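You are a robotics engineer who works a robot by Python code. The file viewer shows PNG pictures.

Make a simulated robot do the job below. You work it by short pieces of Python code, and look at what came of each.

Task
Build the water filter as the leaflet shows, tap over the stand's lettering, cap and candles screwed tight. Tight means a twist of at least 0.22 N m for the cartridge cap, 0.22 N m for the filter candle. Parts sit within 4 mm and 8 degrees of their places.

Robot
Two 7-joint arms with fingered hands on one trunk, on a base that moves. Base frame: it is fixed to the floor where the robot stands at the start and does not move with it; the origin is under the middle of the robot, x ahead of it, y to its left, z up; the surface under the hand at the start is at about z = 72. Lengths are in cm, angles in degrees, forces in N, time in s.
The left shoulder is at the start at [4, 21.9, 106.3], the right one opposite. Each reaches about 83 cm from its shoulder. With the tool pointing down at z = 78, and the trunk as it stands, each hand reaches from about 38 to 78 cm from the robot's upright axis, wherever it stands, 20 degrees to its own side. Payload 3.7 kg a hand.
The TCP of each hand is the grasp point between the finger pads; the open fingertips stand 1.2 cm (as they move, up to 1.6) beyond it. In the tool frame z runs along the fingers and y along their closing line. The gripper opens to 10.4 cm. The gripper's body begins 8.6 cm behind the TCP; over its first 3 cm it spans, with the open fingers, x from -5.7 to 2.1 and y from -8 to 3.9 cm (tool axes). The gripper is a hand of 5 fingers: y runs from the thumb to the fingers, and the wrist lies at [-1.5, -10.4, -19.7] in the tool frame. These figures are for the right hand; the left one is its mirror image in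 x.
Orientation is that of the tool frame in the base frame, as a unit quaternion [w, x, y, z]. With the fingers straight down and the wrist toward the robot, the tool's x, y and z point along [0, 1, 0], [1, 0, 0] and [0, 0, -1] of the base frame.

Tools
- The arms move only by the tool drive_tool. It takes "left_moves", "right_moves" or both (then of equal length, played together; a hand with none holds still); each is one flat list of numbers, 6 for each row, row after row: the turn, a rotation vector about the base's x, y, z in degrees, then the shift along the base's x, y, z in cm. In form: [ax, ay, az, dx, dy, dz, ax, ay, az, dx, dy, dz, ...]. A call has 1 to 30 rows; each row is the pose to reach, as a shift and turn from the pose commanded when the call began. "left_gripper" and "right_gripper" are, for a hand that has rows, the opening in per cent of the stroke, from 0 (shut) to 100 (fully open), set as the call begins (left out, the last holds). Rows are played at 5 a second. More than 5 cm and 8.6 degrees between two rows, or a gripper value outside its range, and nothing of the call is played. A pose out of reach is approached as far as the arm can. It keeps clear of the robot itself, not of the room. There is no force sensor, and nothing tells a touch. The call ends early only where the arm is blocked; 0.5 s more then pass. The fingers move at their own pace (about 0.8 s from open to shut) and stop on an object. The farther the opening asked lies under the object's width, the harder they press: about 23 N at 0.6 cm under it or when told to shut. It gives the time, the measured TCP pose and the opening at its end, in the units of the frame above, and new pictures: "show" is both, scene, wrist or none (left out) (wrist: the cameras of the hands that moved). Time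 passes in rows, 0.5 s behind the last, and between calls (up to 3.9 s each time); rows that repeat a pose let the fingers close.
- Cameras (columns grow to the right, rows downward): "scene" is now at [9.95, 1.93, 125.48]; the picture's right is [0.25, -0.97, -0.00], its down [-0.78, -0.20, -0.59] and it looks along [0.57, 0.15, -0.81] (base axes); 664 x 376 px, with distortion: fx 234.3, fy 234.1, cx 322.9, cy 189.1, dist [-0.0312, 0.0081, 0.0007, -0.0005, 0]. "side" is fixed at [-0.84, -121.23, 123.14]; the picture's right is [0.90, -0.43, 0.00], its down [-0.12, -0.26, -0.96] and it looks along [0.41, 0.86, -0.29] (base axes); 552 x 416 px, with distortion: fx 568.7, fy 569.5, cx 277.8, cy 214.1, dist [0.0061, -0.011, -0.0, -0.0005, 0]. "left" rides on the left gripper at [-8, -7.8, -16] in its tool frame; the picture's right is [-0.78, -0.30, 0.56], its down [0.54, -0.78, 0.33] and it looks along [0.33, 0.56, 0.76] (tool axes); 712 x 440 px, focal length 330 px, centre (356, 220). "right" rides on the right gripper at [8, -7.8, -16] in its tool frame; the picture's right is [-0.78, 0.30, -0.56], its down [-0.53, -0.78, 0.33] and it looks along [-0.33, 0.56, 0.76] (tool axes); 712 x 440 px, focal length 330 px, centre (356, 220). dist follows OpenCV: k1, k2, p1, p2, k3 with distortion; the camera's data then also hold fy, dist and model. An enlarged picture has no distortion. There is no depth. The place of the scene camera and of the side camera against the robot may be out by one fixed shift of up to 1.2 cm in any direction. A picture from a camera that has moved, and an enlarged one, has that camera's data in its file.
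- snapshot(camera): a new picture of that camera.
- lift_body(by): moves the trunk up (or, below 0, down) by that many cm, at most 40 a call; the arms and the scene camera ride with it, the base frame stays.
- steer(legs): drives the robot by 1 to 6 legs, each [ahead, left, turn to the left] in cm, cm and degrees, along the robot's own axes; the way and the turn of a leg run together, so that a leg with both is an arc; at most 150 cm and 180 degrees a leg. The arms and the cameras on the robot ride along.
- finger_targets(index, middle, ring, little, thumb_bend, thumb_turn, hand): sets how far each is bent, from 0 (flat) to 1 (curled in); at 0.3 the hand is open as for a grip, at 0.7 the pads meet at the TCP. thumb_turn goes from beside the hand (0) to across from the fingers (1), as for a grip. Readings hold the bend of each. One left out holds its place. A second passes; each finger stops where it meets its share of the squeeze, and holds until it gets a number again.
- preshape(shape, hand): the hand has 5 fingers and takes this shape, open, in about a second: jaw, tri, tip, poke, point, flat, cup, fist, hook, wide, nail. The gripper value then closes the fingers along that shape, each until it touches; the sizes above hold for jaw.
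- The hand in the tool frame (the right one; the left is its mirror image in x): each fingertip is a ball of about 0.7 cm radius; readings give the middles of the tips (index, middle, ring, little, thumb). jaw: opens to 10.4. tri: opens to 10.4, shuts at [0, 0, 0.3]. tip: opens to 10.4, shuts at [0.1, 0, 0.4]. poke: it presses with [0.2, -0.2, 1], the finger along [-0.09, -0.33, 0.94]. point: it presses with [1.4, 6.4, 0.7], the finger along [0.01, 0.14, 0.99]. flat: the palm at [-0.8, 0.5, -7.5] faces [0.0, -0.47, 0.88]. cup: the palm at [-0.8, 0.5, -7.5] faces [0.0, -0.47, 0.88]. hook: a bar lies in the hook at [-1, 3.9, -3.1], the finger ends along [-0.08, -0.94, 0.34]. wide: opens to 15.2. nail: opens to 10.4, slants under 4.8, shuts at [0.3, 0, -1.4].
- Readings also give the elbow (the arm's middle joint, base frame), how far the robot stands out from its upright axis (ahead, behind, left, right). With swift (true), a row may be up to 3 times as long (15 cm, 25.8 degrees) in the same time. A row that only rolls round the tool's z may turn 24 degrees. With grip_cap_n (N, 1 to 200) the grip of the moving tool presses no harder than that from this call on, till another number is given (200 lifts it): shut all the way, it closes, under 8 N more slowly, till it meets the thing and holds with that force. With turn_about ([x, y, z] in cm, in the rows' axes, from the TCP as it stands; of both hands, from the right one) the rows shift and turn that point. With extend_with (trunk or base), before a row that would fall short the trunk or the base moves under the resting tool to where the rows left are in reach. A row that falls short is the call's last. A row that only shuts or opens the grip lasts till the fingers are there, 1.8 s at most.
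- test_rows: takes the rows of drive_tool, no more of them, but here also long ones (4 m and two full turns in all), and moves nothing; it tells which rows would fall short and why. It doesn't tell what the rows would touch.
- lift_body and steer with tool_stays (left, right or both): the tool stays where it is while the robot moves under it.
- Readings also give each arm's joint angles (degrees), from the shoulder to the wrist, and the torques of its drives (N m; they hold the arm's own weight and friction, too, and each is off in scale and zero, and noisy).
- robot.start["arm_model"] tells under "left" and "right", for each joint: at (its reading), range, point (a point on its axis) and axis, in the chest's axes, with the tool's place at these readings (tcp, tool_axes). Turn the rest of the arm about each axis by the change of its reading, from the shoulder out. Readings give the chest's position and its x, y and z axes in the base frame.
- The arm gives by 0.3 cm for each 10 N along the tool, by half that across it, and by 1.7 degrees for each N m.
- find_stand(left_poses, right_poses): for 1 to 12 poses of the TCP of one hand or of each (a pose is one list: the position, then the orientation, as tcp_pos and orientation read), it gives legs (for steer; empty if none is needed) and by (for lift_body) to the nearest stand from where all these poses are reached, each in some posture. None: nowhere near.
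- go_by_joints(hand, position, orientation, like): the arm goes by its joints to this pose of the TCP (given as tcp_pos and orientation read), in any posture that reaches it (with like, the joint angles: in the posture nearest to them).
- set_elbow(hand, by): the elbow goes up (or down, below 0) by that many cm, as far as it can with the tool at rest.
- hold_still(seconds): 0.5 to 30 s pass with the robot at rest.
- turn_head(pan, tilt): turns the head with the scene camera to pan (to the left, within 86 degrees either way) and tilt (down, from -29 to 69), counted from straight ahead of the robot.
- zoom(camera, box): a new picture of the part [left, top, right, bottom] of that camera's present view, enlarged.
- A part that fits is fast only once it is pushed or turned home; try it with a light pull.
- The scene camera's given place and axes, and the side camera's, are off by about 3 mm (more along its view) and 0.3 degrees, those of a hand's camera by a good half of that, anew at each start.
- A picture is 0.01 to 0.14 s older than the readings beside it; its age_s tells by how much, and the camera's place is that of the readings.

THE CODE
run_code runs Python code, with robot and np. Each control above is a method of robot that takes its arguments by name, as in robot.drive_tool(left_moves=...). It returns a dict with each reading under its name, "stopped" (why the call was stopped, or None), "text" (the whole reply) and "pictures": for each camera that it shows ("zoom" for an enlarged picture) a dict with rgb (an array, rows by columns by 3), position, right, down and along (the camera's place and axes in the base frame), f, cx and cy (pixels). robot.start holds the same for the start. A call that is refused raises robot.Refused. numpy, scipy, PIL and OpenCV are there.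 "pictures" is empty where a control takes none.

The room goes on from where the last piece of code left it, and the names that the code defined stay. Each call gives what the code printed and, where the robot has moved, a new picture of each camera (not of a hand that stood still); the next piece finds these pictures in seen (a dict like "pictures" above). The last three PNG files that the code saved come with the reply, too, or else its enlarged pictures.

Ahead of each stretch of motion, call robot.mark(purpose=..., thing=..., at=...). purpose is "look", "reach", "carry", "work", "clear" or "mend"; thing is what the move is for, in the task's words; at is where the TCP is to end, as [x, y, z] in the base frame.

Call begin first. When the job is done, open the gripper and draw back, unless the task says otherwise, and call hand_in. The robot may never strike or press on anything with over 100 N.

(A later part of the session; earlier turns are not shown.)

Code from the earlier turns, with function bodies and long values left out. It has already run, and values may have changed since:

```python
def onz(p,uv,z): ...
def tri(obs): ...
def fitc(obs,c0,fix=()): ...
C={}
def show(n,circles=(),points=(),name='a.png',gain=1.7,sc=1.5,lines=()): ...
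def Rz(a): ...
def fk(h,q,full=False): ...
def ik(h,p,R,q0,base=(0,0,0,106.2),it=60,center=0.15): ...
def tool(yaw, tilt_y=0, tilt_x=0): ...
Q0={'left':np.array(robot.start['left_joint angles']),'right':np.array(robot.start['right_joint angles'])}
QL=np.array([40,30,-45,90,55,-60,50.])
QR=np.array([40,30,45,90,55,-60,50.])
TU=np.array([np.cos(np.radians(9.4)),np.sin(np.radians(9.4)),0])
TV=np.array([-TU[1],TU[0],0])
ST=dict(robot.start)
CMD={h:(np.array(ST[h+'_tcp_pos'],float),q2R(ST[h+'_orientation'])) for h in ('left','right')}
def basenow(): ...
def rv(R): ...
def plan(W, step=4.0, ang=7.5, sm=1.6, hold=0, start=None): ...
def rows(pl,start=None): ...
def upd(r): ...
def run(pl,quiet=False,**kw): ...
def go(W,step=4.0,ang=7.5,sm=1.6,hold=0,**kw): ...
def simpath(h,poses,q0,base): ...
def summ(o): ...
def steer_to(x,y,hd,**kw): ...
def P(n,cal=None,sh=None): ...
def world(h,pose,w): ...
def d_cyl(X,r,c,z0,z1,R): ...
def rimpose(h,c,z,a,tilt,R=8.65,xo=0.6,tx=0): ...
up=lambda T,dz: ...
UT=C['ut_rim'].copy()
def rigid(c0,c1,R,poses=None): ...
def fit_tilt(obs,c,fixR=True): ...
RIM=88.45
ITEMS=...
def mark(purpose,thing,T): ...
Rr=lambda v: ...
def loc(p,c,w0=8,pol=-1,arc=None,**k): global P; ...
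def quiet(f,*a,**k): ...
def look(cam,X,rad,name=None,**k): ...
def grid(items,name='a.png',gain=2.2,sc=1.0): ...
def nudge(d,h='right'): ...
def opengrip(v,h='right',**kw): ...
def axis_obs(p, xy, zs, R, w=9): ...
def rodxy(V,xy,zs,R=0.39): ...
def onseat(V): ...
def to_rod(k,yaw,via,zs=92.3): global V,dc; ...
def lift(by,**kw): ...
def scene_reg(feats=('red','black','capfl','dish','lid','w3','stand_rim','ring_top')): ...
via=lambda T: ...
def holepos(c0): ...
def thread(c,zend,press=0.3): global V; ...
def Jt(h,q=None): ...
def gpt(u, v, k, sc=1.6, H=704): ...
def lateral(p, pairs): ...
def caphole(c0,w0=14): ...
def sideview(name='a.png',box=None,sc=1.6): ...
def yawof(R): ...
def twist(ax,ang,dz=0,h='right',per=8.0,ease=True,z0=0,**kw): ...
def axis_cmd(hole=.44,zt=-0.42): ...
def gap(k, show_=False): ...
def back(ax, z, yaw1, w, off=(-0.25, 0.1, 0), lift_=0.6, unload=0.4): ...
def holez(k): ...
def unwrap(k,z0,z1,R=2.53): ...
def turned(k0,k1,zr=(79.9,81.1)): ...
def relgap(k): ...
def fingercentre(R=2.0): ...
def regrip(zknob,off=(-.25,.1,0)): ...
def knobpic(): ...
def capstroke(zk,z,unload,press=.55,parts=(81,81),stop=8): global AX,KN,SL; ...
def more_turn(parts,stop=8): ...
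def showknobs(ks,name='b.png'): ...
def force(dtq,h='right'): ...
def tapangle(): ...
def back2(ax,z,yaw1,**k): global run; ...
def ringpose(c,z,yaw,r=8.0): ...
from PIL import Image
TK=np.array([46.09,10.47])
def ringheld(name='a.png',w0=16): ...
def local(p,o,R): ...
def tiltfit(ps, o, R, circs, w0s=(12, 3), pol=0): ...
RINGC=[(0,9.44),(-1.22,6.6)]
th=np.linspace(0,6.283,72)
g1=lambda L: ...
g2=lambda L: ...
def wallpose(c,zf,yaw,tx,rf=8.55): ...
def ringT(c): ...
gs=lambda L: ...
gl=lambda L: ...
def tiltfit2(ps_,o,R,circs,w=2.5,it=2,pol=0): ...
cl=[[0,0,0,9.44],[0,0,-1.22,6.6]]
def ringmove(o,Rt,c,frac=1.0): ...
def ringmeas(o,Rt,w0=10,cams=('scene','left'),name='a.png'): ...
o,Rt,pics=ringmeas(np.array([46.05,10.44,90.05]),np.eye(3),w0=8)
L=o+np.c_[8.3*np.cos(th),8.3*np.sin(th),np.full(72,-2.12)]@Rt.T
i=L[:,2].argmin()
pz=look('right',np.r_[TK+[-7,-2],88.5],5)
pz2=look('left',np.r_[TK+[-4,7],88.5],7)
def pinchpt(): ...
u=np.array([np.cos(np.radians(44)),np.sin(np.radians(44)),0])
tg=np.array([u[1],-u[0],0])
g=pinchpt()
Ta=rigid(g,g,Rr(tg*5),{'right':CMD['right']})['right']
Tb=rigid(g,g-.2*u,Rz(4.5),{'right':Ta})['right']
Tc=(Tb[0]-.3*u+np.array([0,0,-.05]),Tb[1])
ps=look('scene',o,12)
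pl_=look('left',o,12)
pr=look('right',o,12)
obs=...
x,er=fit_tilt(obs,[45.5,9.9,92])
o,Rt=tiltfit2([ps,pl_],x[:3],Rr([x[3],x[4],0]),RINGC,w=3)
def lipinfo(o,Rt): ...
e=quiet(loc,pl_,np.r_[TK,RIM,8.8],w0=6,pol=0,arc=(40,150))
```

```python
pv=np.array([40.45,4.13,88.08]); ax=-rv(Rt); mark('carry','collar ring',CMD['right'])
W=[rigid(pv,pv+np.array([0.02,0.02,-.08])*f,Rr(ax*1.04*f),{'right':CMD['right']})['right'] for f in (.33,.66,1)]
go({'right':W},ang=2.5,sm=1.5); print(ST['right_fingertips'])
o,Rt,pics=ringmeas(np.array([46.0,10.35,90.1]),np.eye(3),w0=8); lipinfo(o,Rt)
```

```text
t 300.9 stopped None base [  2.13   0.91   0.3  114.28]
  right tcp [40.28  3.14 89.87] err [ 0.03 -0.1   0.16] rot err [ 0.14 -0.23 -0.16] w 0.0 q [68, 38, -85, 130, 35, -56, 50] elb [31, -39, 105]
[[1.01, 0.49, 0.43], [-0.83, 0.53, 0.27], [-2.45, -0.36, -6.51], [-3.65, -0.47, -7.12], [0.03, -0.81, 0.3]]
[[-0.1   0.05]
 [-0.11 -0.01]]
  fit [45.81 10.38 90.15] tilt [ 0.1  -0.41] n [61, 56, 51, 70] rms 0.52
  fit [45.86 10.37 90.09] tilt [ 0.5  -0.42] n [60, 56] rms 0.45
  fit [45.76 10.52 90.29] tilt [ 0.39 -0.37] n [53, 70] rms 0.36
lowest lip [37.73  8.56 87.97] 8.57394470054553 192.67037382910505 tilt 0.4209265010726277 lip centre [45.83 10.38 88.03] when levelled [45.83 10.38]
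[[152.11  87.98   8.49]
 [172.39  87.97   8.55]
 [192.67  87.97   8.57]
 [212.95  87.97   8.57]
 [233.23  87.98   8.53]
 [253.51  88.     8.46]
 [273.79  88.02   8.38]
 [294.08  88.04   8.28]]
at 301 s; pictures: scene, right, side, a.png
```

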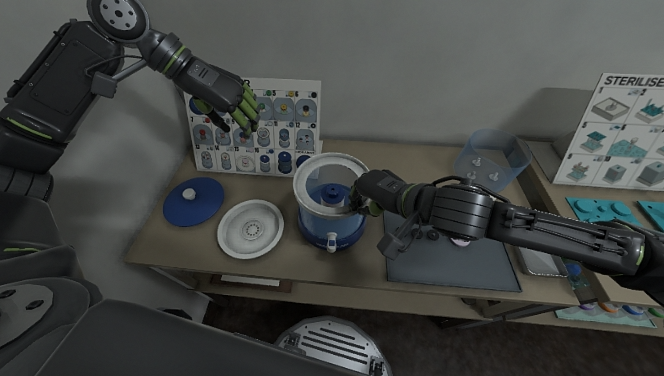

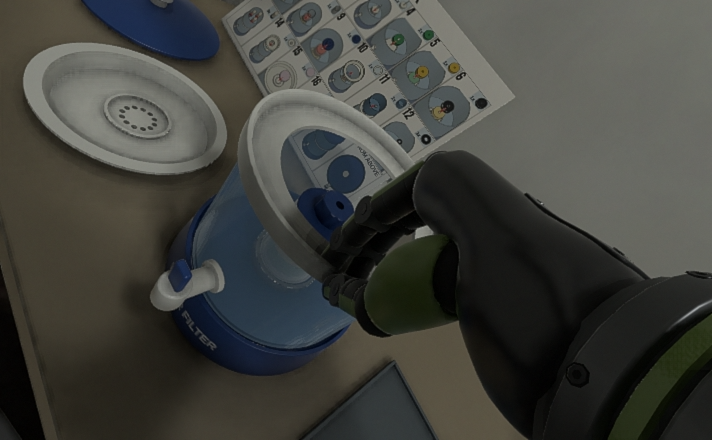

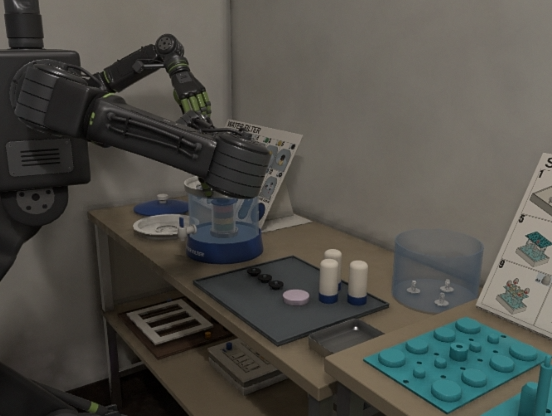

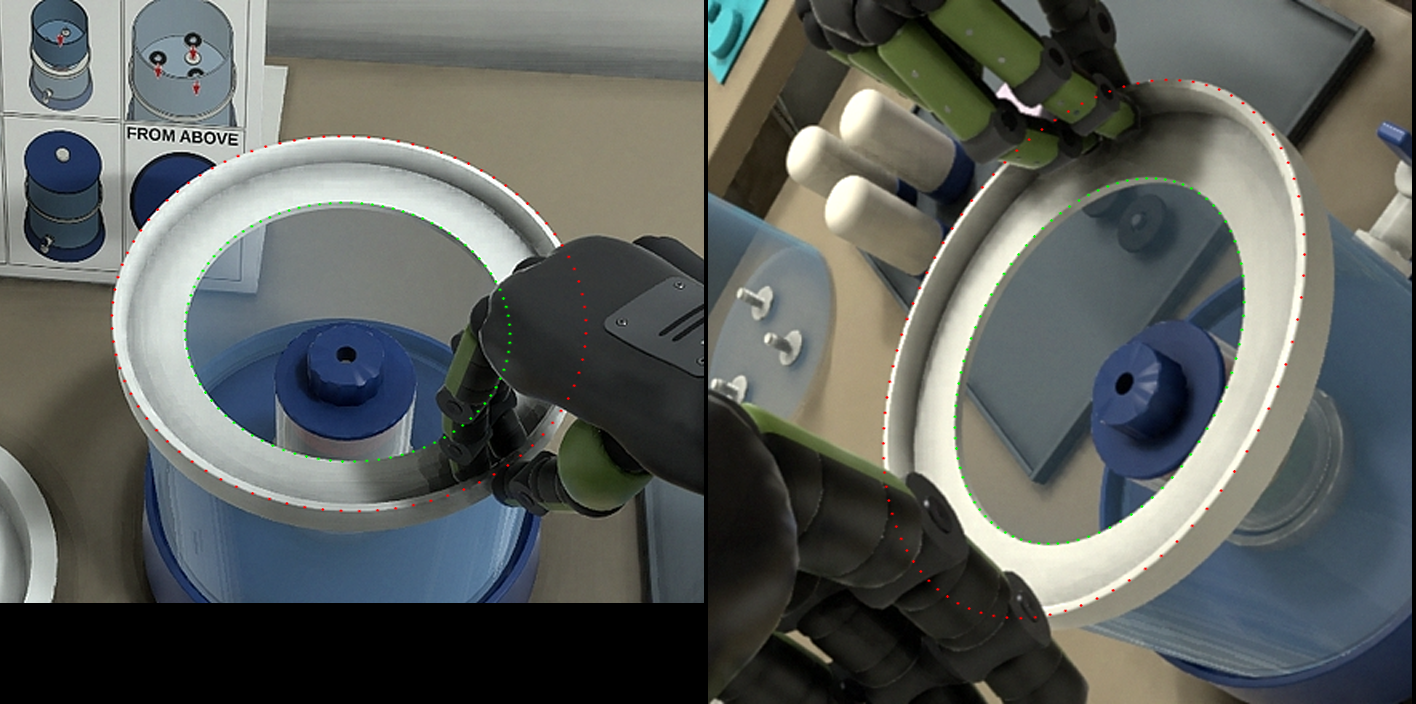

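```python
ps=look('scene',np.r_[UT[:2]+[-2,-10],86],24); pd=look('side',np.r_[UT[:2]+[0,-8],88],20)
show(ps,[C['ut_rim']],name='a.png',sc=1.8); show(pd,[C['ut_rim']],name='b.png',sc=1.8,gain=2.2)
print(TU,TV, ST['stands out'], ST['trunk travel left (down, up)'])
print(robot.start['arm_model']['right'])
```

```text
[0.99 0.16 0.  ] [-0.16  0.99  0.  ] [47.6, 35.7, 58.1, 46.3] [-38.1, 9.1]
{'at': [-1.04, 124.24, 21.49, 127.26, 100.21, -57.66, 51.88], 'range': [[-66.0, 170.0], [-23.0, 147.0], [-147.0, 147.0], [2.0, 144.0], [-164.0, 164.0], [-115.0, 115.0], [-172.0, 172.0]], 'point': [[3.88, -14.99, 0.07], [3.88, -21.84, 0.08], [3.97, -29.71, 5.44], [6.05, -47.64, 18.51], [14.13, -42.48, 18.7], [28.83, -29.25, 16.46], [32.15, -29.25, 12.07]], 'axis': [[0.0, -1.0, 0.0007], [-0.9999, 0.0, 0.017], [0.0096, -0.8263, 0.5631], [-0.3532, 0.5241, 0.775], [0.7388, 0.6644, -0.1126], [0.6275, -0.6173, 0.4746], [0.6029, -0.0006, -0.7978]], 'slides': [False, False, False, False, False, False, False], 'tcp': [39.31, -27.76, -3.25], 'tool_axes': [[0.0003, 1.0, -0.0005], [1.0, -0.0003, 0.0014], [0.0014, -0.0005, -1.0]]}
at 301 s; pictures: a.png, b.png
```

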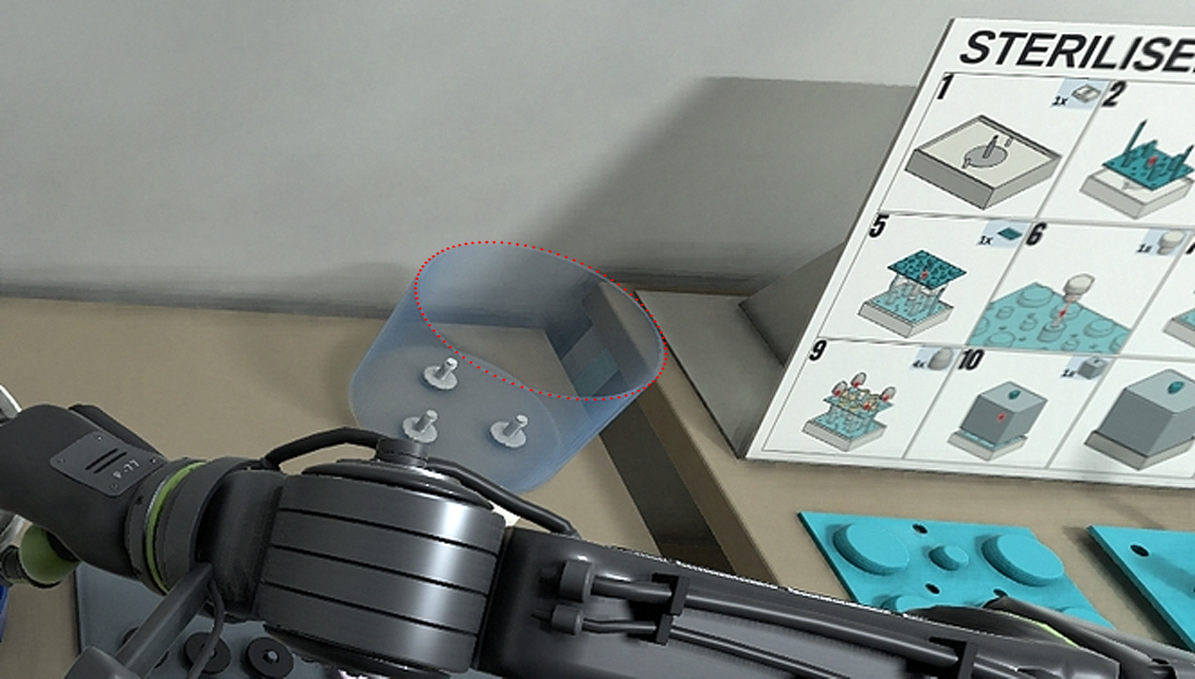

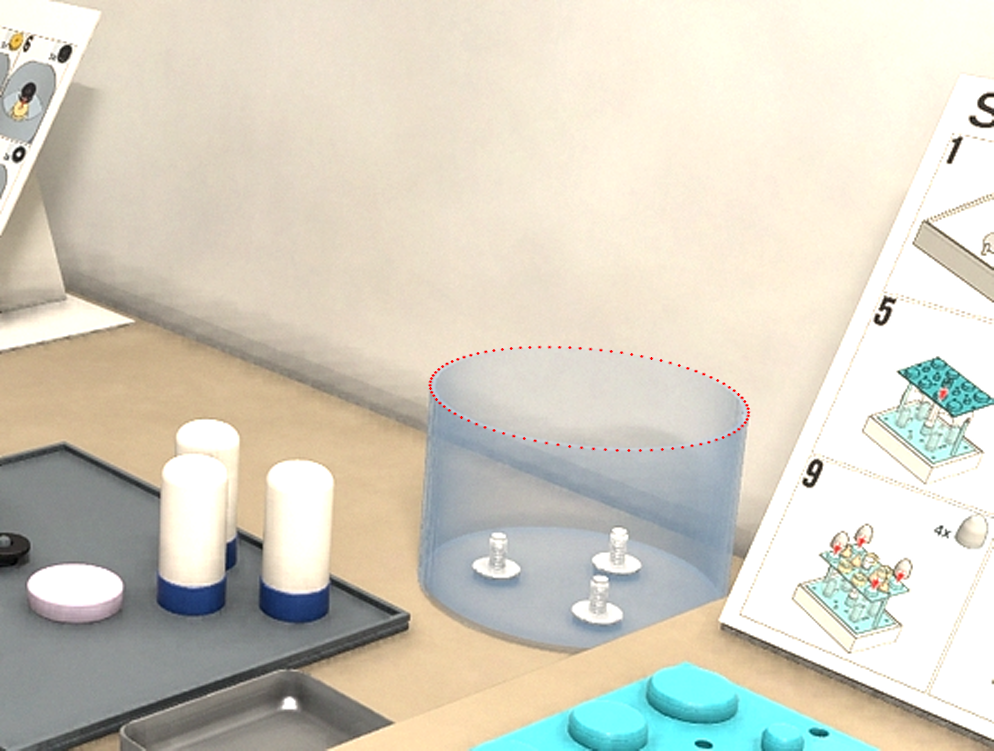

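```python
LT,e1=tri([(ps,np.array([950,19])/1.8),(pd,np.array([958,75])/1.8)]); LB,e2=tri([(ps,np.array([746,457])/1.8),(pd,np.array([720,623])/1.8)])
uvz=lambda X:np.array([X@TU,X@TV,X[2]])
print(LT,e1,uvz(LT),LB,e2,uvz(LB)); print('UT',uvz(np.r_[UT[:2],84.3]))
for nm,uv,z in [('ster base back-left',(635,290),78.3),('ster base right edge',(1195,478),78.3),('top right',(1195,27),LT[2]),('table back right',(545,330),72.33),('table back',(300,310),72.33),('ntable edge',(778,582),78),('ntable edge2',(598,280),78)]:
    print(nm,uvz(onz(ps,np.array(uv)/1.8,z)))
def armspheres(h,q,base):
    p,R,pt,ax=fk(h,q,True); Rb=Rz(base[2]); o=np.array([base[0],base[1],base[3]]); W=lambda X:X@Rb.T+o
    S=[]
    for a,b,r0,r1 in [(pt[1],pt[3],6,5.5),(pt[3],pt[5],5.5,4.6)]:
        for t in np.linspace(0,1,7): S.append(np.r_[W(a*(1-t)+b*t),r0*(1-t)+r1*t])
    S=np.array(S); return S[:,:3],S[:,3]
def d_seg(X,r,A,B):
    t=np.clip((X-A)@(B-A)/((B-A)@(B-A)),0,1); return (np.linalg.norm(X-A-t[:,None]*(B-A),axis=1)-r).min()
def d_ster(X,r):
    U=np.c_[X@TU,X@TV,X[:,2]]; a,b=uvz(LB),uvz(LT); vv=max(a[1],b[1])
    # wedge behind the sheet
    d=b-a; n=np.array([-d[2],d[0]]); n/=np.linalg.norm(n)
    front=(U[:,[0,2]]-a[[0,2]])@n; top=U[:,2]-b[2]
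    dd=np.hypot(np.maximum(U[:,1]-vv,0),np.maximum(np.maximum(front,top),0))
    return (dd-r).min()
def d_ntab(X,r):
    U=np.c_[X@TU,X@TV,X[:,2]]; return (np.linalg.norm(np.maximum(np.c_[28-U[:,0],U[:,1]+59.5,U[:,2]-83],0),axis=1)-r).min()
def room(h,T,q,base,w=3.7):
    X,r=world(h,T,w); X2,r2=armspheres(h,q,base); X=np.vstack([X,X2]); r=np.r_[r,r2]
    o={'wall':(81.4-X@TU-r).min(),'ster':d_ster(X,r),'ntab':d_ntab(X,r),'cand':min(d_cyl(X,r,ITEMS[k][0],60,81.4,1.8) for k in ('c1','c2','c3')),'filter':d_cyl(X,r,TK,60,90.3,9.5),'lwall':(60-X@TV-r).min()}
    return o
Image.new('RGB',(8,8)).save('n.png')
```

```text
[ 85.68 -49.15 104.51] [0.08, 0.08] [ 76.5  -62.48 104.51] [ 70.91 -51.89  78.56] [0.01, 0.01] [ 61.48 -62.77  78.56]
UT [ 69.59 -46.87  84.3 ]
ster base back-left [ 80.72 -62.63  78.3 ]
ster base right edge [ 62.72 -95.46  78.3 ]
top right [ 76.53 -76.65 104.51]
table back right [ 81.48 -58.73  72.33]
table back [ 82.2  -36.09  72.33]
ntable edge [ 50.53 -60.18  78.  ]
ntable edge2 [ 82.19 -60.22  78.  ]
at 301 s; pictures: n.png
```

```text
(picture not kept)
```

```python
import itertools,time
t0=time.time(); res=[]
qL0=np.array(ST['left_joint angles']); qR0=np.array(ST['right_joint angles'])
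print(qL0,qR0,Q0,QL,QR)
def evalhand(h,T,base,q0):
    q,e,m,el=ik(h,T[0],T[1],q0,base,it=40)
    if e>.2: return None
    rm=room(h,T,q,base); return q,m,rm
for (bu,bv,hd) in [(12,-22,-15),(14,-25,-20),(12,-30,-10),(14,-35,0),(12,-40,9),(8,-25,-20),(14,-15,-30),(16,-20,-15),(8,-35,-5)]:
    b=bu*TU+bv*TV; base=(b[0],b[1],hd,114.4)
    for aR in (-125,-110,-100):
        out=[]
        for h,a,q0 in (('left',aR+180,qL0),('right',aR,qR0)):
            best=None
            for tilt in (18,28,38):
                T=rimpose(h,UT,81.0,a,tilt); r=evalhand(h,T,base,q0)
                if r:
                    sc=min(r[1]/5,min(r[2].values()))
                    if best is None or sc>best[0]+.5: best=(sc,tilt,r)
            out.append(best)
        if all(out): print((bu,bv,hd),b[:2].round(1),aR,' | '.join('tilt %d m %d elb %d %s %.1f'%(o[1],o[2][1],o[2][0][3],min(o[2][2],key=o[2][2].get),min(o[2][2].values())) for o in out))
print(time.time()-t0)
Image.new('RGB',(8,8)).save('n.png')
```

```text
[ 58.5  66.7 -35.  101.8 110.8 -90.  -62.2] [ 68.5  38.4 -84.9 130.2  35.4 -55.8  50.1] {'left': array([  84.4,   30.1,  -45.6,  101.9,   55.9, -112.7,   50.2]), 'right': array([ -1. , 124.2,  21.5, 127.3, 100.2, -57.7,  51.9])} [ 40.  30. -45.  90.  55. -60.  50.] [ 40.  30.  45.  90.  55. -60.  50.]
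(12, -22, -15) [ 15.4 -19.7] -125 tilt 38 m 41 elb 49 wall 2.1 | tilt 18 m 52 elb 78 ntab 4.1
(12, -22, -15) [ 15.4 -19.7] -110 tilt 18 m 40 elb 49 wall 2.4 | tilt 18 m 48 elb 63 ntab 2.1
(12, -22, -15) [ 15.4 -19.7] -100 tilt 18 m 46 elb 63 filter 3.5 | tilt 18 m 42 elb 48 ntab 1.0
(14, -25, -20) [ 17.9 -22.4] -125 tilt 38 m 54 elb 69 filter 0.9 | tilt 18 m 46 elb 80 ntab 4.1
(14, -25, -20) [ 17.9 -22.4] -110 tilt 18 m 49 elb 70 wall 2.4 | tilt 18 m 42 elb 66 ntab 2.1
(14, -25, -20) [ 17.9 -22.4] -100 tilt 18 m 55 elb 80 filter 2.8 | tilt 18 m 37 elb 53 ntab 1.0
(12, -30, -10) [ 16.7 -27.6] -125 tilt 38 m 44 elb 53 wall 2.1 | tilt 18 m 52 elb 88 ntab 4.1
(12, -30, -10) [ 16.7 -27.6] -110 tilt 18 m 44 elb 54 wall 2.4 | tilt 18 m 51 elb 77 ntab 2.1
(12, -30, -10) [ 16.7 -27.6] -100 tilt 18 m 50 elb 68 filter 3.2 | tilt 18 m 48 elb 67 ntab 1.0
(14, -35, 0) [ 19.5 -32.2] -125 tilt 38 m 38 elb 49 wall 2.1 | tilt 18 m 40 elb 103 ntab 4.1
(14, -35, 0) [ 19.5 -32.2] -110 tilt 18 m 38 elb 52 wall 2.4 | tilt 18 m 48 elb 95 ntab 2.1
(14, -35, 0) [ 19.5 -32.2] -100 tilt 18 m 44 elb 66 filter 3.4 | tilt 18 m 55 elb 88 ntab 1.0
(12, -40, 9) [ 18.4 -37.5] -110 tilt 28 m 32 elb 43 wall 5.3 | tilt 18 m 44 elb 99 ntab 2.1
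(12, -40, 9) [ 18.4 -37.5] -100 tilt 18 m 33 elb 47 wall 5.8 | tilt 18 m 50 elb 93 ntab 1.0
(8, -25, -20) [ 12.  -23.4] -125 tilt 38 m 43 elb 45 wall 2.1 | tilt 18 m 34 elb 60 ntab 4.1
(8, -25, -20) [ 12.  -23.4] -110 tilt 28 m 53 elb 60 filter 3.1 | tilt 18 m 27 elb 39 ntab 2.1
(8, -25, -20) [ 12.  -23.4] -100 tilt 18 m 52 elb 61 filter 3.9 | tilt 28 m 28 elb 38 ntab 1.1
(14, -15, -30) [ 16.3 -12.5] -125 tilt 38 m 56 elb 67 filter 1.4 | tilt 18 m 34 elb 54 ntab 4.1
(14, -15, -30) [ 16.3 -12.5] -110 tilt 18 m 53 elb 66 wall 2.4 | tilt 18 m 21 elb 23 ntab 2.1
(14, -15, -30) [ 16.3 -12.5] -100 tilt 18 m 58 elb 77 filter 3.4 | tilt 28 m 14 elb 16 ntab 1.1
(16, -20, -15) [ 19.1 -17.1] -125 tilt 38 m 43 elb 61 filter 1.3 | tilt 18 m 56 elb 87 ntab 4.1
(16, -20, -15) [ 19.1 -17.1] -110 tilt 18 m 42 elb 61 wall 2.4 | tilt 18 m 57 elb 73 ntab 2.1
(16, -20, -15) [ 19.1 -17.1] -100 tilt 18 m 46 elb 72 filter 2.7 | tilt 18 m 51 elb 62 ntab 1.0
(8, -35, -5) [ 13.6 -33.2] -125 tilt 38 m 16 elb 18 wall 2.1 | tilt 18 m 48 elb 83 ntab 4.1
(8, -35, -5) [ 13.6 -33.2] -110 tilt 28 m 42 elb 46 wall 5.3 | tilt 18 m 48 elb 72 ntab 2.1
(8, -35, -5) [ 13.6 -33.2] -100 tilt 18 m 43 elb 50 wall 5.8 | tilt 18 m 45 elb 62 ntab 1.0
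3.6897823810577393
at 301 s; pictures: n.png
```

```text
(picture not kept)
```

```python
show('s_base',name='a.png',sc=1.5,gain=2.5); show('s_base2',name='b.png',sc=1.5,gain=2.5); show('d_base',name='c.png',sc=1.6,gain=2.8)
for n in ('s_base','s_base2','d_base'): p=P(n); print(n,p['position'],p['along'],p['f'],p['cx'],p['cy'])
```

```text
s_base [ 10.06   2.6  125.39] [ 0.57  0.16 -0.8 ] 351.7 296.8 76.1
s_base2 [ 10.06   2.6  125.39] [ 0.57  0.16 -0.8 ] 1019.0 299.8 -468.7
d_base [  -0.74 -120.55  123.46] [ 0.41  0.87 -0.29] 2242.3 1094.0 -377.2
at 301 s; pictures: a.png, b.png, c.png
```

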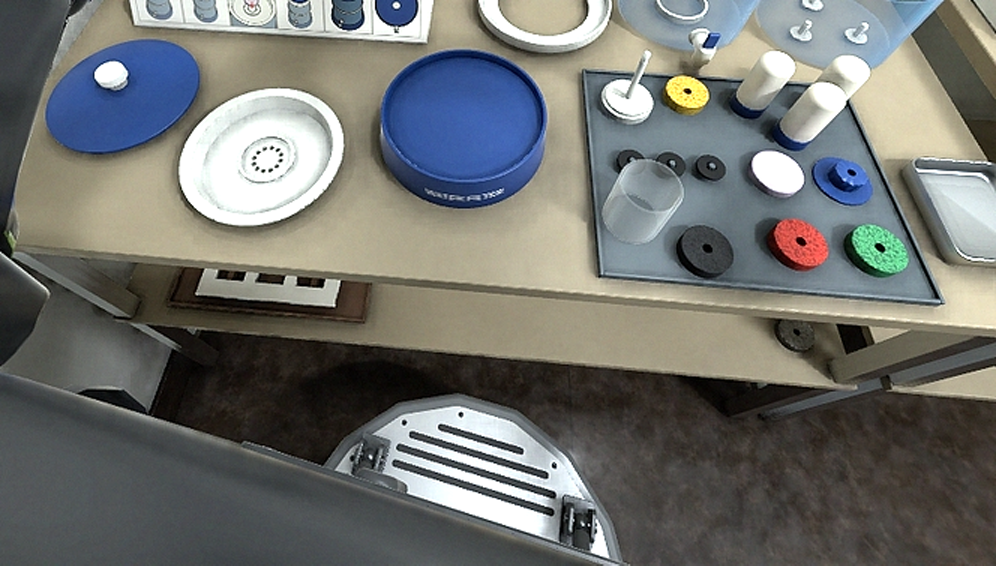

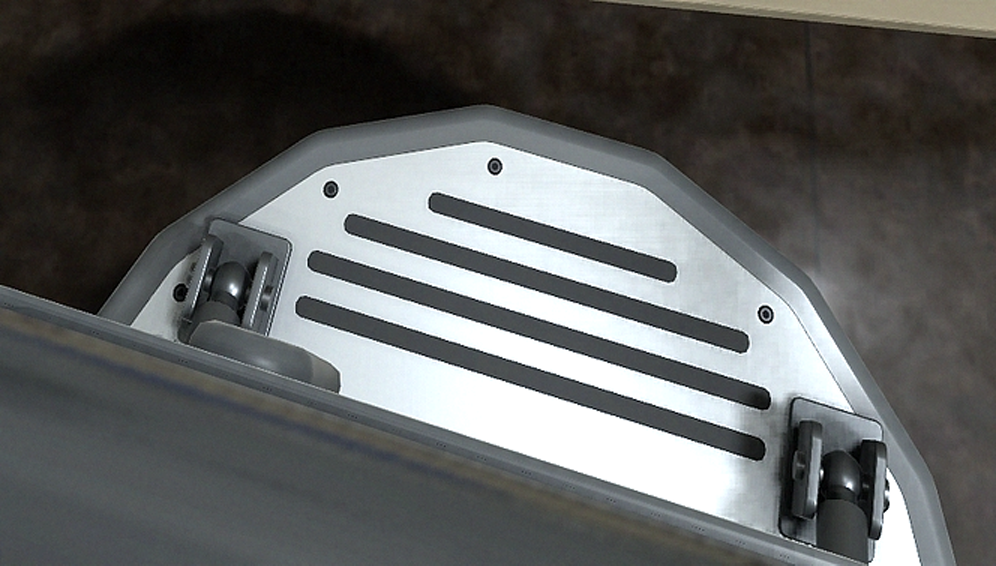

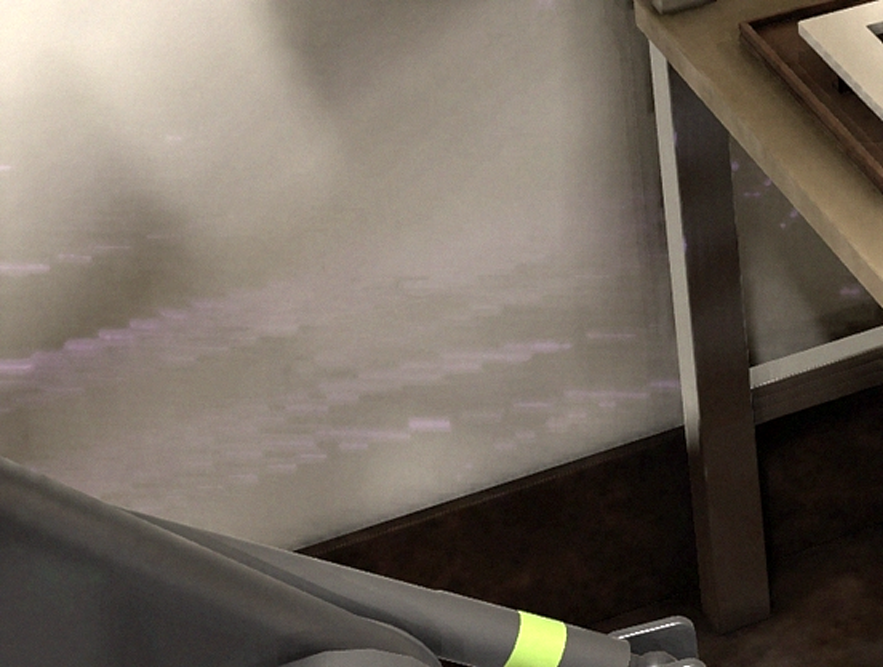

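```python
T0=CMD['right']; Tn=(np.array([43,-8,98.5]),tool(93,-18)); mark('clear','collar ring',Tn)
opengrip(26)
pl=plan({'right':[up(T0,1.5)+(1.5,),up(T0,4.5),Tn]}); print(summ(simpath('right',pl['right'],ST['right_joint angles'],basenow())))
run(pl)
r=robot.preshape(shape='jaw',hand='right'); upd(r)
sid=scene_reg(('dish','lid','w1','w2','w3','pad','stand_rim'))
o,Rt,pics=ringmeas(np.array([45.85,10.4,90.1]),np.eye(3),w0=8)
ps,pl_=pics
for p in (ps,pl_):
    e=quiet(loc,p,np.array([46.09,10.47,77.47,3.6]),w0=8,pol=-1); print('seat',fitc([(p,e)],[46.09,10.47,77.47,3.6],fix=(2,3)),len(e))
```

```text
err 0.00 margin 12 elbow 122..131 v -48..-43 z>104
t 305.0 stopped None base [  2.21   0.88   0.3  114.3 ]
  right tcp [43.02 -8.2  98.65] err [ 0.02 -0.2   0.15] rot err [ 0.07 -0.19  0.26] w 2.84 q [91, 54, -84, 123, 96, -55, -31] elb [26, -46, 115]
shot s204 [ 0.19 -0.01  0.06  0.02 -0.16  0.03] rms 0.67
[[ 0.03  0.01]
 [-0.01  0.04]]
  fit [45.85 10.42 90.08] tilt [-0.32 -0.1 ] n [70, 69, 59, 72] rms 0.52
  fit [45.91 10.4  90.01] tilt [ 0.14 -0.15] n [69, 69] rms 0.35
  fit [45.78 10.58 90.24] tilt [ 0.04 -0.06] n [59, 72] rms 0.24
seat (array([46.02, 10.35, 77.47,  3.6 ]), 0.36) 15
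seat (array([45.99, 10.45, 77.47,  3.6 ]), 0.25) 33
at 306 s; pictures: scene, right, side, a.png
```

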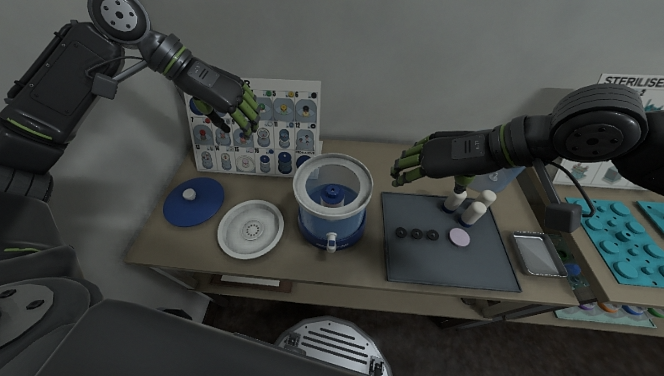

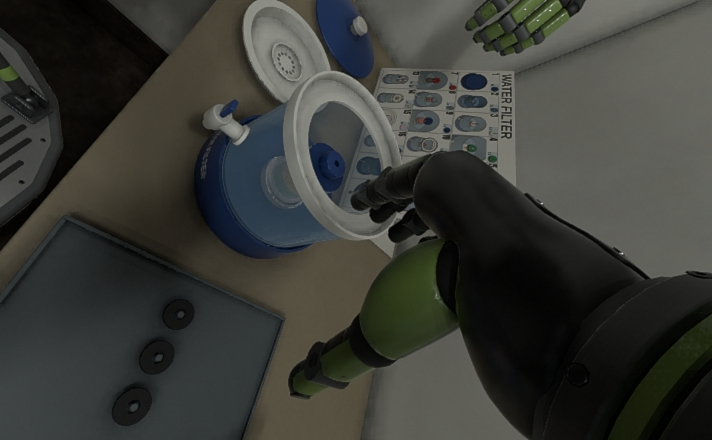

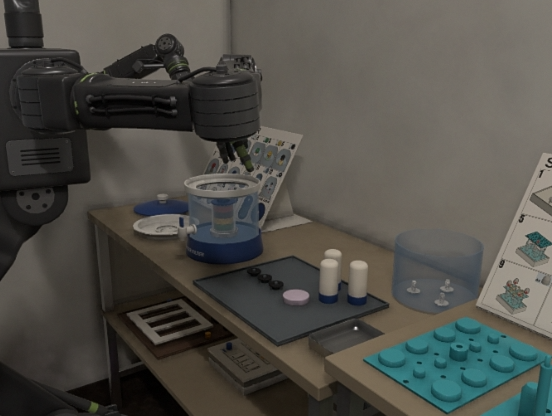

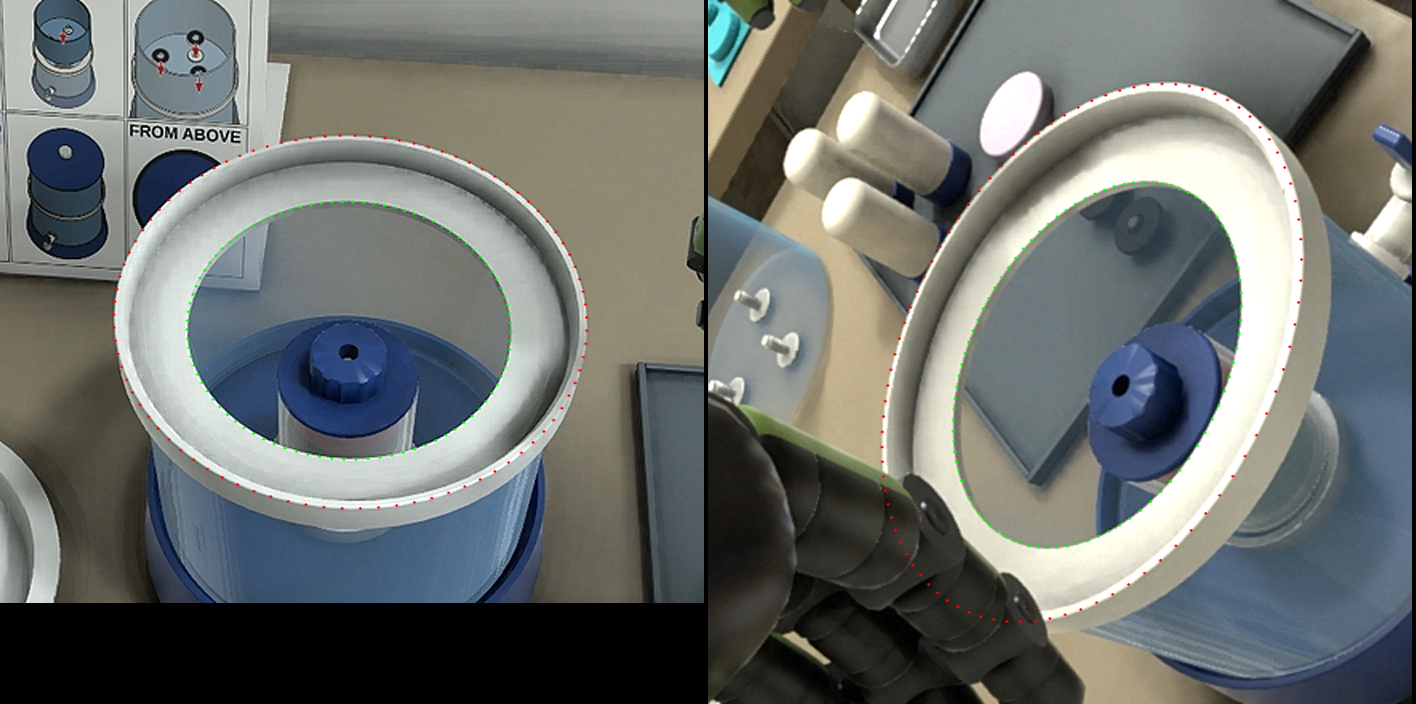

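```python
TK=np.array([46.0,10.42]); RGP=np.array([45.88,10.42,90.07]); C['ring_top']=np.r_[RGP,9.44]; C['ring_in']=np.r_[RGP-[0,0,1.22],6.6]
del ITEMS['ring_top']; ITEMS['filter']=(RGP[:2],90.1,9.45)
HOME=basenow()
Tg={'left':rimpose('left',UT,81.0,80,20),'right':rimpose('right',UT,81.0,-100,20)}
mark('reach','upper tank',Tg['right'])
steer_to(15.9,-22.7,-13)
ps=look('scene',np.r_[UT[:2],80],16); pd=look('side',np.r_[UT[:2],79],10)
grid([(ps,[C['ut_rim']],[]),(pd,[C['ut_rim']],[])],sc=1.6,gain=2)
```

```text
t 308.4 stopped None base [ 15.59 -22.02 -13.09 114.28]
  left tcp [ 63.94  -2.5  101.82] err [ 0.21  0.09 -0.11] rot err [-0.05  0.08 -0.01] w 3.36 q [58, 67, -35, 102, 111, -90, -62] elb [43, 24, 109]
  right tcp [ 53.02 -40.16  98.67] err [-0.2  -0.04  0.19] rot err [0.11 0.09 0.18] w 9.66 q [91, 54, -84, 123, 95, -55, -30] elb [28, -73, 115]
at 311 s; pictures: scene, right, left, side, a.png
```

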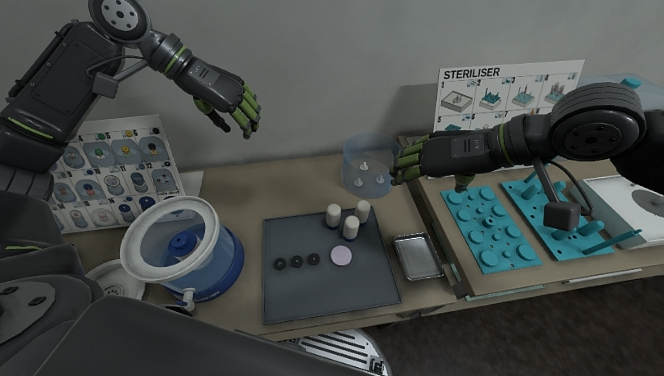

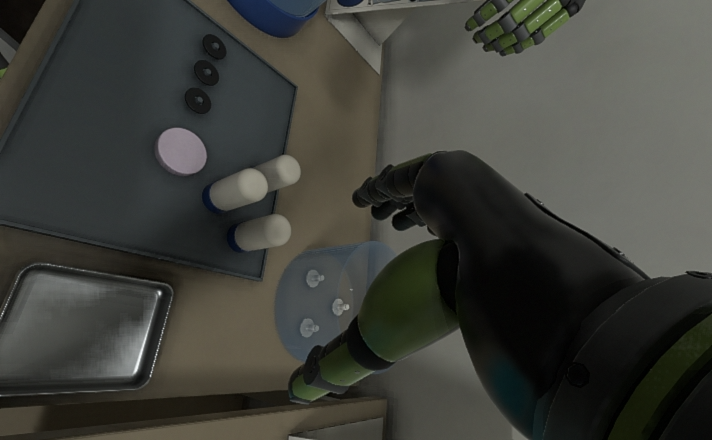

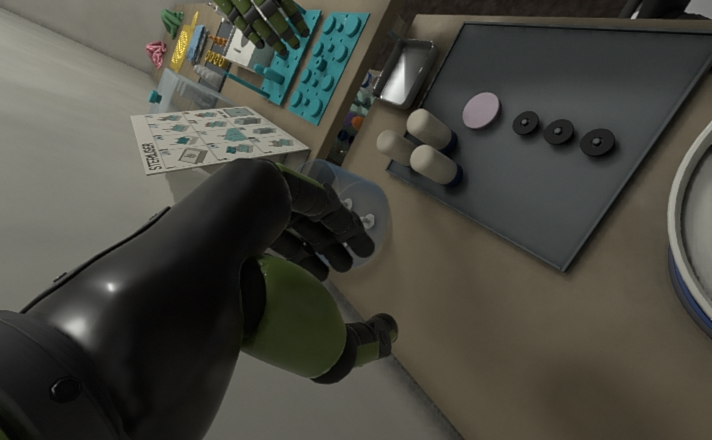

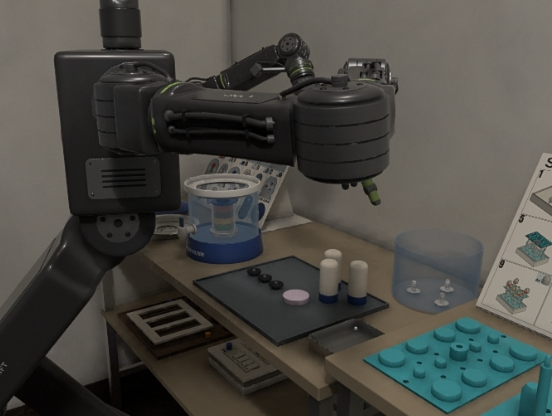

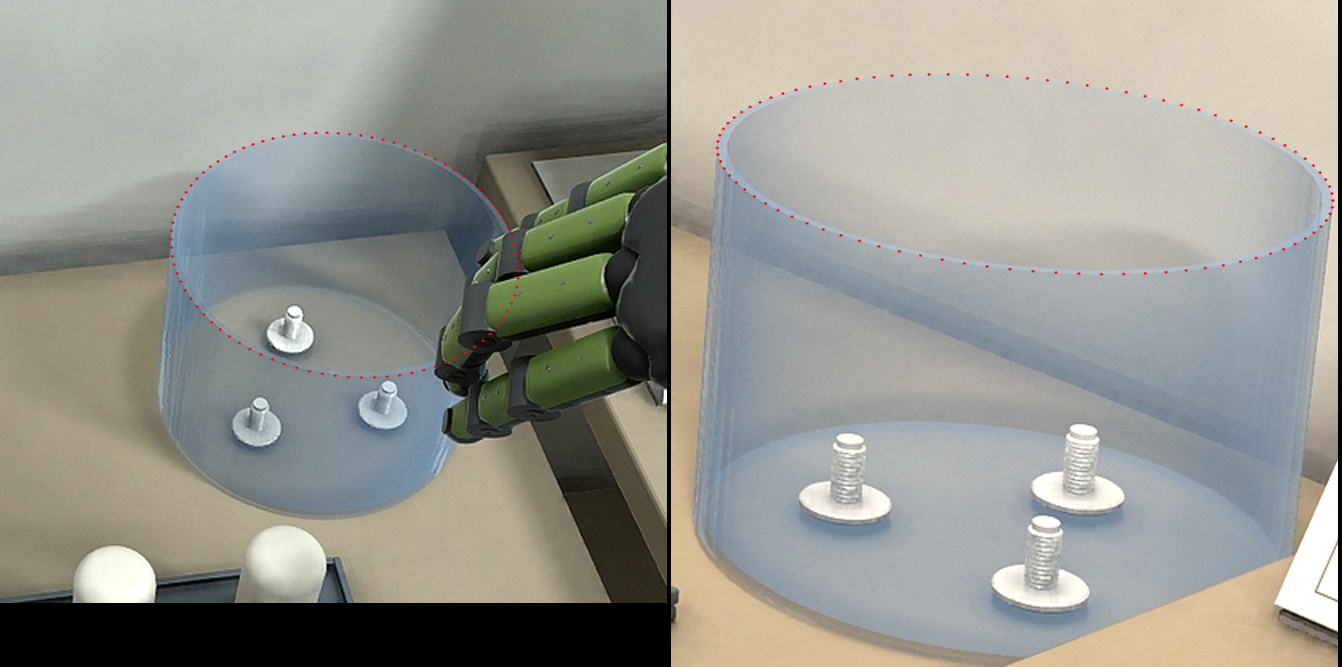

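```python
a1=lambda q:(np.array(q,float)+[198,0])/1.6; a2=lambda q:(np.array(q,float)+[108-670,0])/1.6
STUD=[]
for n,ts,td,fs,fd in [('A',(260,403),(849,439),(257,428),(845,500)),('B',(295,311),(1083,430),(290,335),(1078,492)),('C',(389,386),(1045,522),(383,409),(1041,586))]:
    X,e=tri([(ps,a1(ts)),(pd,a2(td))]); F,e2=tri([(ps,a1(fs)),(pd,a2(fd))]); d=(X+F)[:2]/2-UT[:2]; STUD.append((X+F)[:2]/2)
    print(n,X,e,F,e2,np.linalg.norm(d),np.degrees(np.arctan2(d[1],d[0])))
print(np.mean(STUD,0))
e=quiet(loc,ps,C['ut_rim'],w0=6,pol=0); e2=quiet(loc,pd,C['ut_rim'],w0=6,pol=0); print(fitc([(ps,e)],C['ut_rim'],fix=(2,3)),fitc([(ps,e),(pd,e2)],C['ut_rim']))
sc_=pd['f']*1.6/((np.r_[STUD[0],74]-pd['position'])@pd['along']); print('px/cm',sc_,'stud dia',33/sc_,'flange dia',92/sc_)
B=basenow()
Tg={'left':rimpose('left',UT,81.0,80,20),'right':rimpose('right',UT,81.0,-100,20)}
def offz(T,d): return (T[0]+np.array(d,float),T[1])
W={h:[offz(Tg[h],(-5,0,13)),up(Tg[h],7.5),up(Tg[h],5.5)+(2.0,)] for h in Tg}
pl=plan(W); print(len(pl['left']))
for h in pl:
    poses=pl[h]+[up(Tg[h],3),Tg[h]]; o=simpath(h,poses,ST[h+'_joint angles'],B); print(h,summ(o),o[-1][0].round(),o[-1][3].round())
    rm=[room(h,T,x[0],B) for T,x in zip(poses,o)]; print({k:round(min(r[k] for r in rm),1) for k in rm[0]})
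print(robot.test_rows(**rows({h:pl[h]+[up(Tg[h],3),Tg[h]] for h in pl}))['text'][:600])
Image.new('RGB',(8,8)).save('n.png')
```

```text
A [ 73.53 -31.61  74.81] [0.04, 0.04] [ 73.43 -31.69  72.78] [0.03, 0.03] 4.292214952364427 131.24980211000965
B [ 80.55 -34.1   74.81] [0.03, 0.03] [ 80.58 -34.1   72.7 ] [0.01, 0.01] 4.319549339210125 10.290202128076066
C [ 74.92 -38.92  74.81] [0.04, 0.04] [ 74.93 -38.98  72.76] [0.03, 0.03] 4.3070551921416635 -108.83096654307307
[ 76.32 -34.9 ]
(array([ 76.37, -34.86,  84.31,   8.8 ]), 0.22) (array([ 76.32, -34.87,  84.3 ,   8.79]), 0.24)
px/cm 32.41830029446828 stud dia 1.0179435596637674 flange dia 2.8379032572444425
12
left err 0.00 margin 28 elbow 66..102 v -4..16 z>100 [ 59.  26. -60.  67.  82. -57. -68.] [ 52.   5. 100.]
{'wall': np.float64(6.2), 'ster': np.float64(18.5), 'ntab': np.float64(16.0), 'cand': np.float64(12.4), 'filter': np.float64(4.3), 'lwall': np.float64(38.2)}
right err 0.00 margin 23 elbow 58..120 v -76..-65 z>101 [ 61.  20. -59.  58.  85. -60. -78.] [ 39. -59. 101.]
{'wall': np.float64(10.4), 'ster': np.float64(3.6), 'ntab': np.float64(1.0), 'cand': np.float64(12.9), 'filter': np.float64(38.1), 'lwall': np.float64(99.9)}
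every row is in reach
left fingertips at the last pose, as now bent (base frame): [[76.6, -28.6, 80.4], [78.2, -28.9, 81.0], [79.5, -29.1, 81.9], [80.5, -29.5, 83.6], [78.0, -23.8, 80.7]]
right fingertips at the last pose, as now bent (base frame): [[74.7, -37.6, 80.7], [76.3, -37.8, 81.2], [77.8, -38.0, 82.2], [78.5, -38.3, 84.5], [73.2, -49.3, 81.0]]
at 313 s; pictures: scene, side, n.png
```

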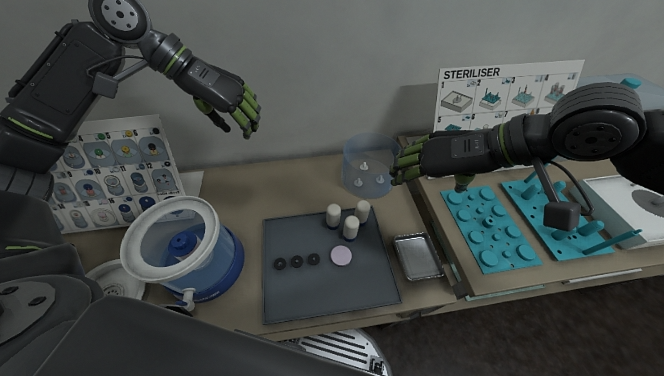

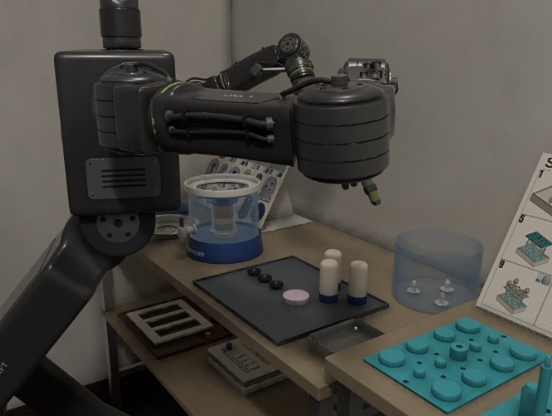

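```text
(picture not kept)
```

```python
for dz in (0,5,8.5):
    B2=(B[0],B[1],B[2],B[3]+dz); st={h:up(CMD[h],dz) for h in CMD}; pl=plan(W,start=st)
    for h in pl:
        poses=pl[h]+[up(Tg[h],3),Tg[h]]; o=simpath(h,poses,ST[h+'_joint angles'],B2); rm=[room(h,T,x[0],B2) for T,x in zip(poses,o)]
        print(dz,h,summ(o),o[-1][0].round(),o[-1][3].round(),'filter',round(min(r['filter'] for r in rm),1))
Image.new('RGB',(8,8)).save('n.png')
```

```text
0 left err 0.00 margin 28 elbow 66..102 v -4..16 z>100 [ 59.  26. -60.  67.  82. -57. -68.] [ 52.   5. 100.] filter 4.3
0 right err 0.00 margin 23 elbow 58..120 v -76..-65 z>101 [ 61.  20. -59.  58.  85. -60. -78.] [ 39. -59. 101.] filter 38.1
5 left err 0.00 margin 28 elbow 60..102 v -5..16 z>103 [ 54.  23. -58.  60.  81. -54. -74.] [ 51.   3. 103.] filter 7.0
5 right err 0.00 margin 22 elbow 50..121 v -76..-63 z>104 [ 57.  17. -57.  51.  85. -57. -85.] [ 38. -58. 104.] filter 39.7
8.5 left err 0.00 margin 28 elbow 54..103 v -6..16 z>105 [ 52.  20. -56.  54.  81. -52. -80.] [ 50.   2. 105.] filter 9.1
8.5 right err 0.00 margin 22 elbow 43..121 v -76..-61 z>106 [ 55.  14. -55.  44.  85. -55. -91.] [ 39. -56. 106.] filter 41.1
at 313 s; pictures: n.png
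```

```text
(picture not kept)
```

```python
mark('reach','upper tank',Tg['right']); lift(8.5)
pl=plan(W); run(pl,left_gripper=36,right_gripper=36)
B=basenow(); pics=[look(c,np.r_[UT[:2],82],12) for c in ('left','right')]
for p in pics:
    e=quiet(loc,p,C['ut_rim'],w0=14,pol=0); print(fitc([(p,e)],C['ut_rim'],fix=(2,3)),len(e))
grid([(p,[C['ut_rim']],[]) for p in pics],sc=1.6,gain=2)
```

```text
t 316.1 stopped None base [ 15.67 -21.92 -13.08 122.96]
  left tcp [ 63.96  -2.51 110.35] err [ 0.23  0.08 -0.08] rot err [-0.05  0.08 -0.01] w 3.36 q [58, 67, -35, 102, 111, -90, -62] elb [43, 24, 117]
  right tcp [ 53.25 -40.28 107.06] err [ 0.03 -0.16  0.08] rot err [0.11 0.09 0.18] w 9.66 q [91, 54, -84, 123, 95, -55, -30] elb [28, -73, 123]
t 319.8 stopped None base [ 15.84 -22.15 -13.08 122.97]
  left tcp [ 77.69 -26.12  86.52] err [0.47 0.13 0.02] rot err [ 0.02 -0.   -0.02] w 3.69 q [54, 23, -52, 63, 77, -58, -72] elb [51, 3, 106]
  right tcp [ 74.22 -43.53  86.8 ] err [ 0.   -0.24  0.3 ] rot err [ 0.24 -0.02  0.02] w 3.73 q [69, 23, -83, 56, 106, -47, -82] elb [39, -61, 112]
(array([ 75.99, -34.79,  84.31,   8.8 ]), 1.34) 16
(array([ 76.02, -35.43,  84.31,   8.8 ]), 0.38) 15
at 320 s; pictures: scene, right, left, side, a.png
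```

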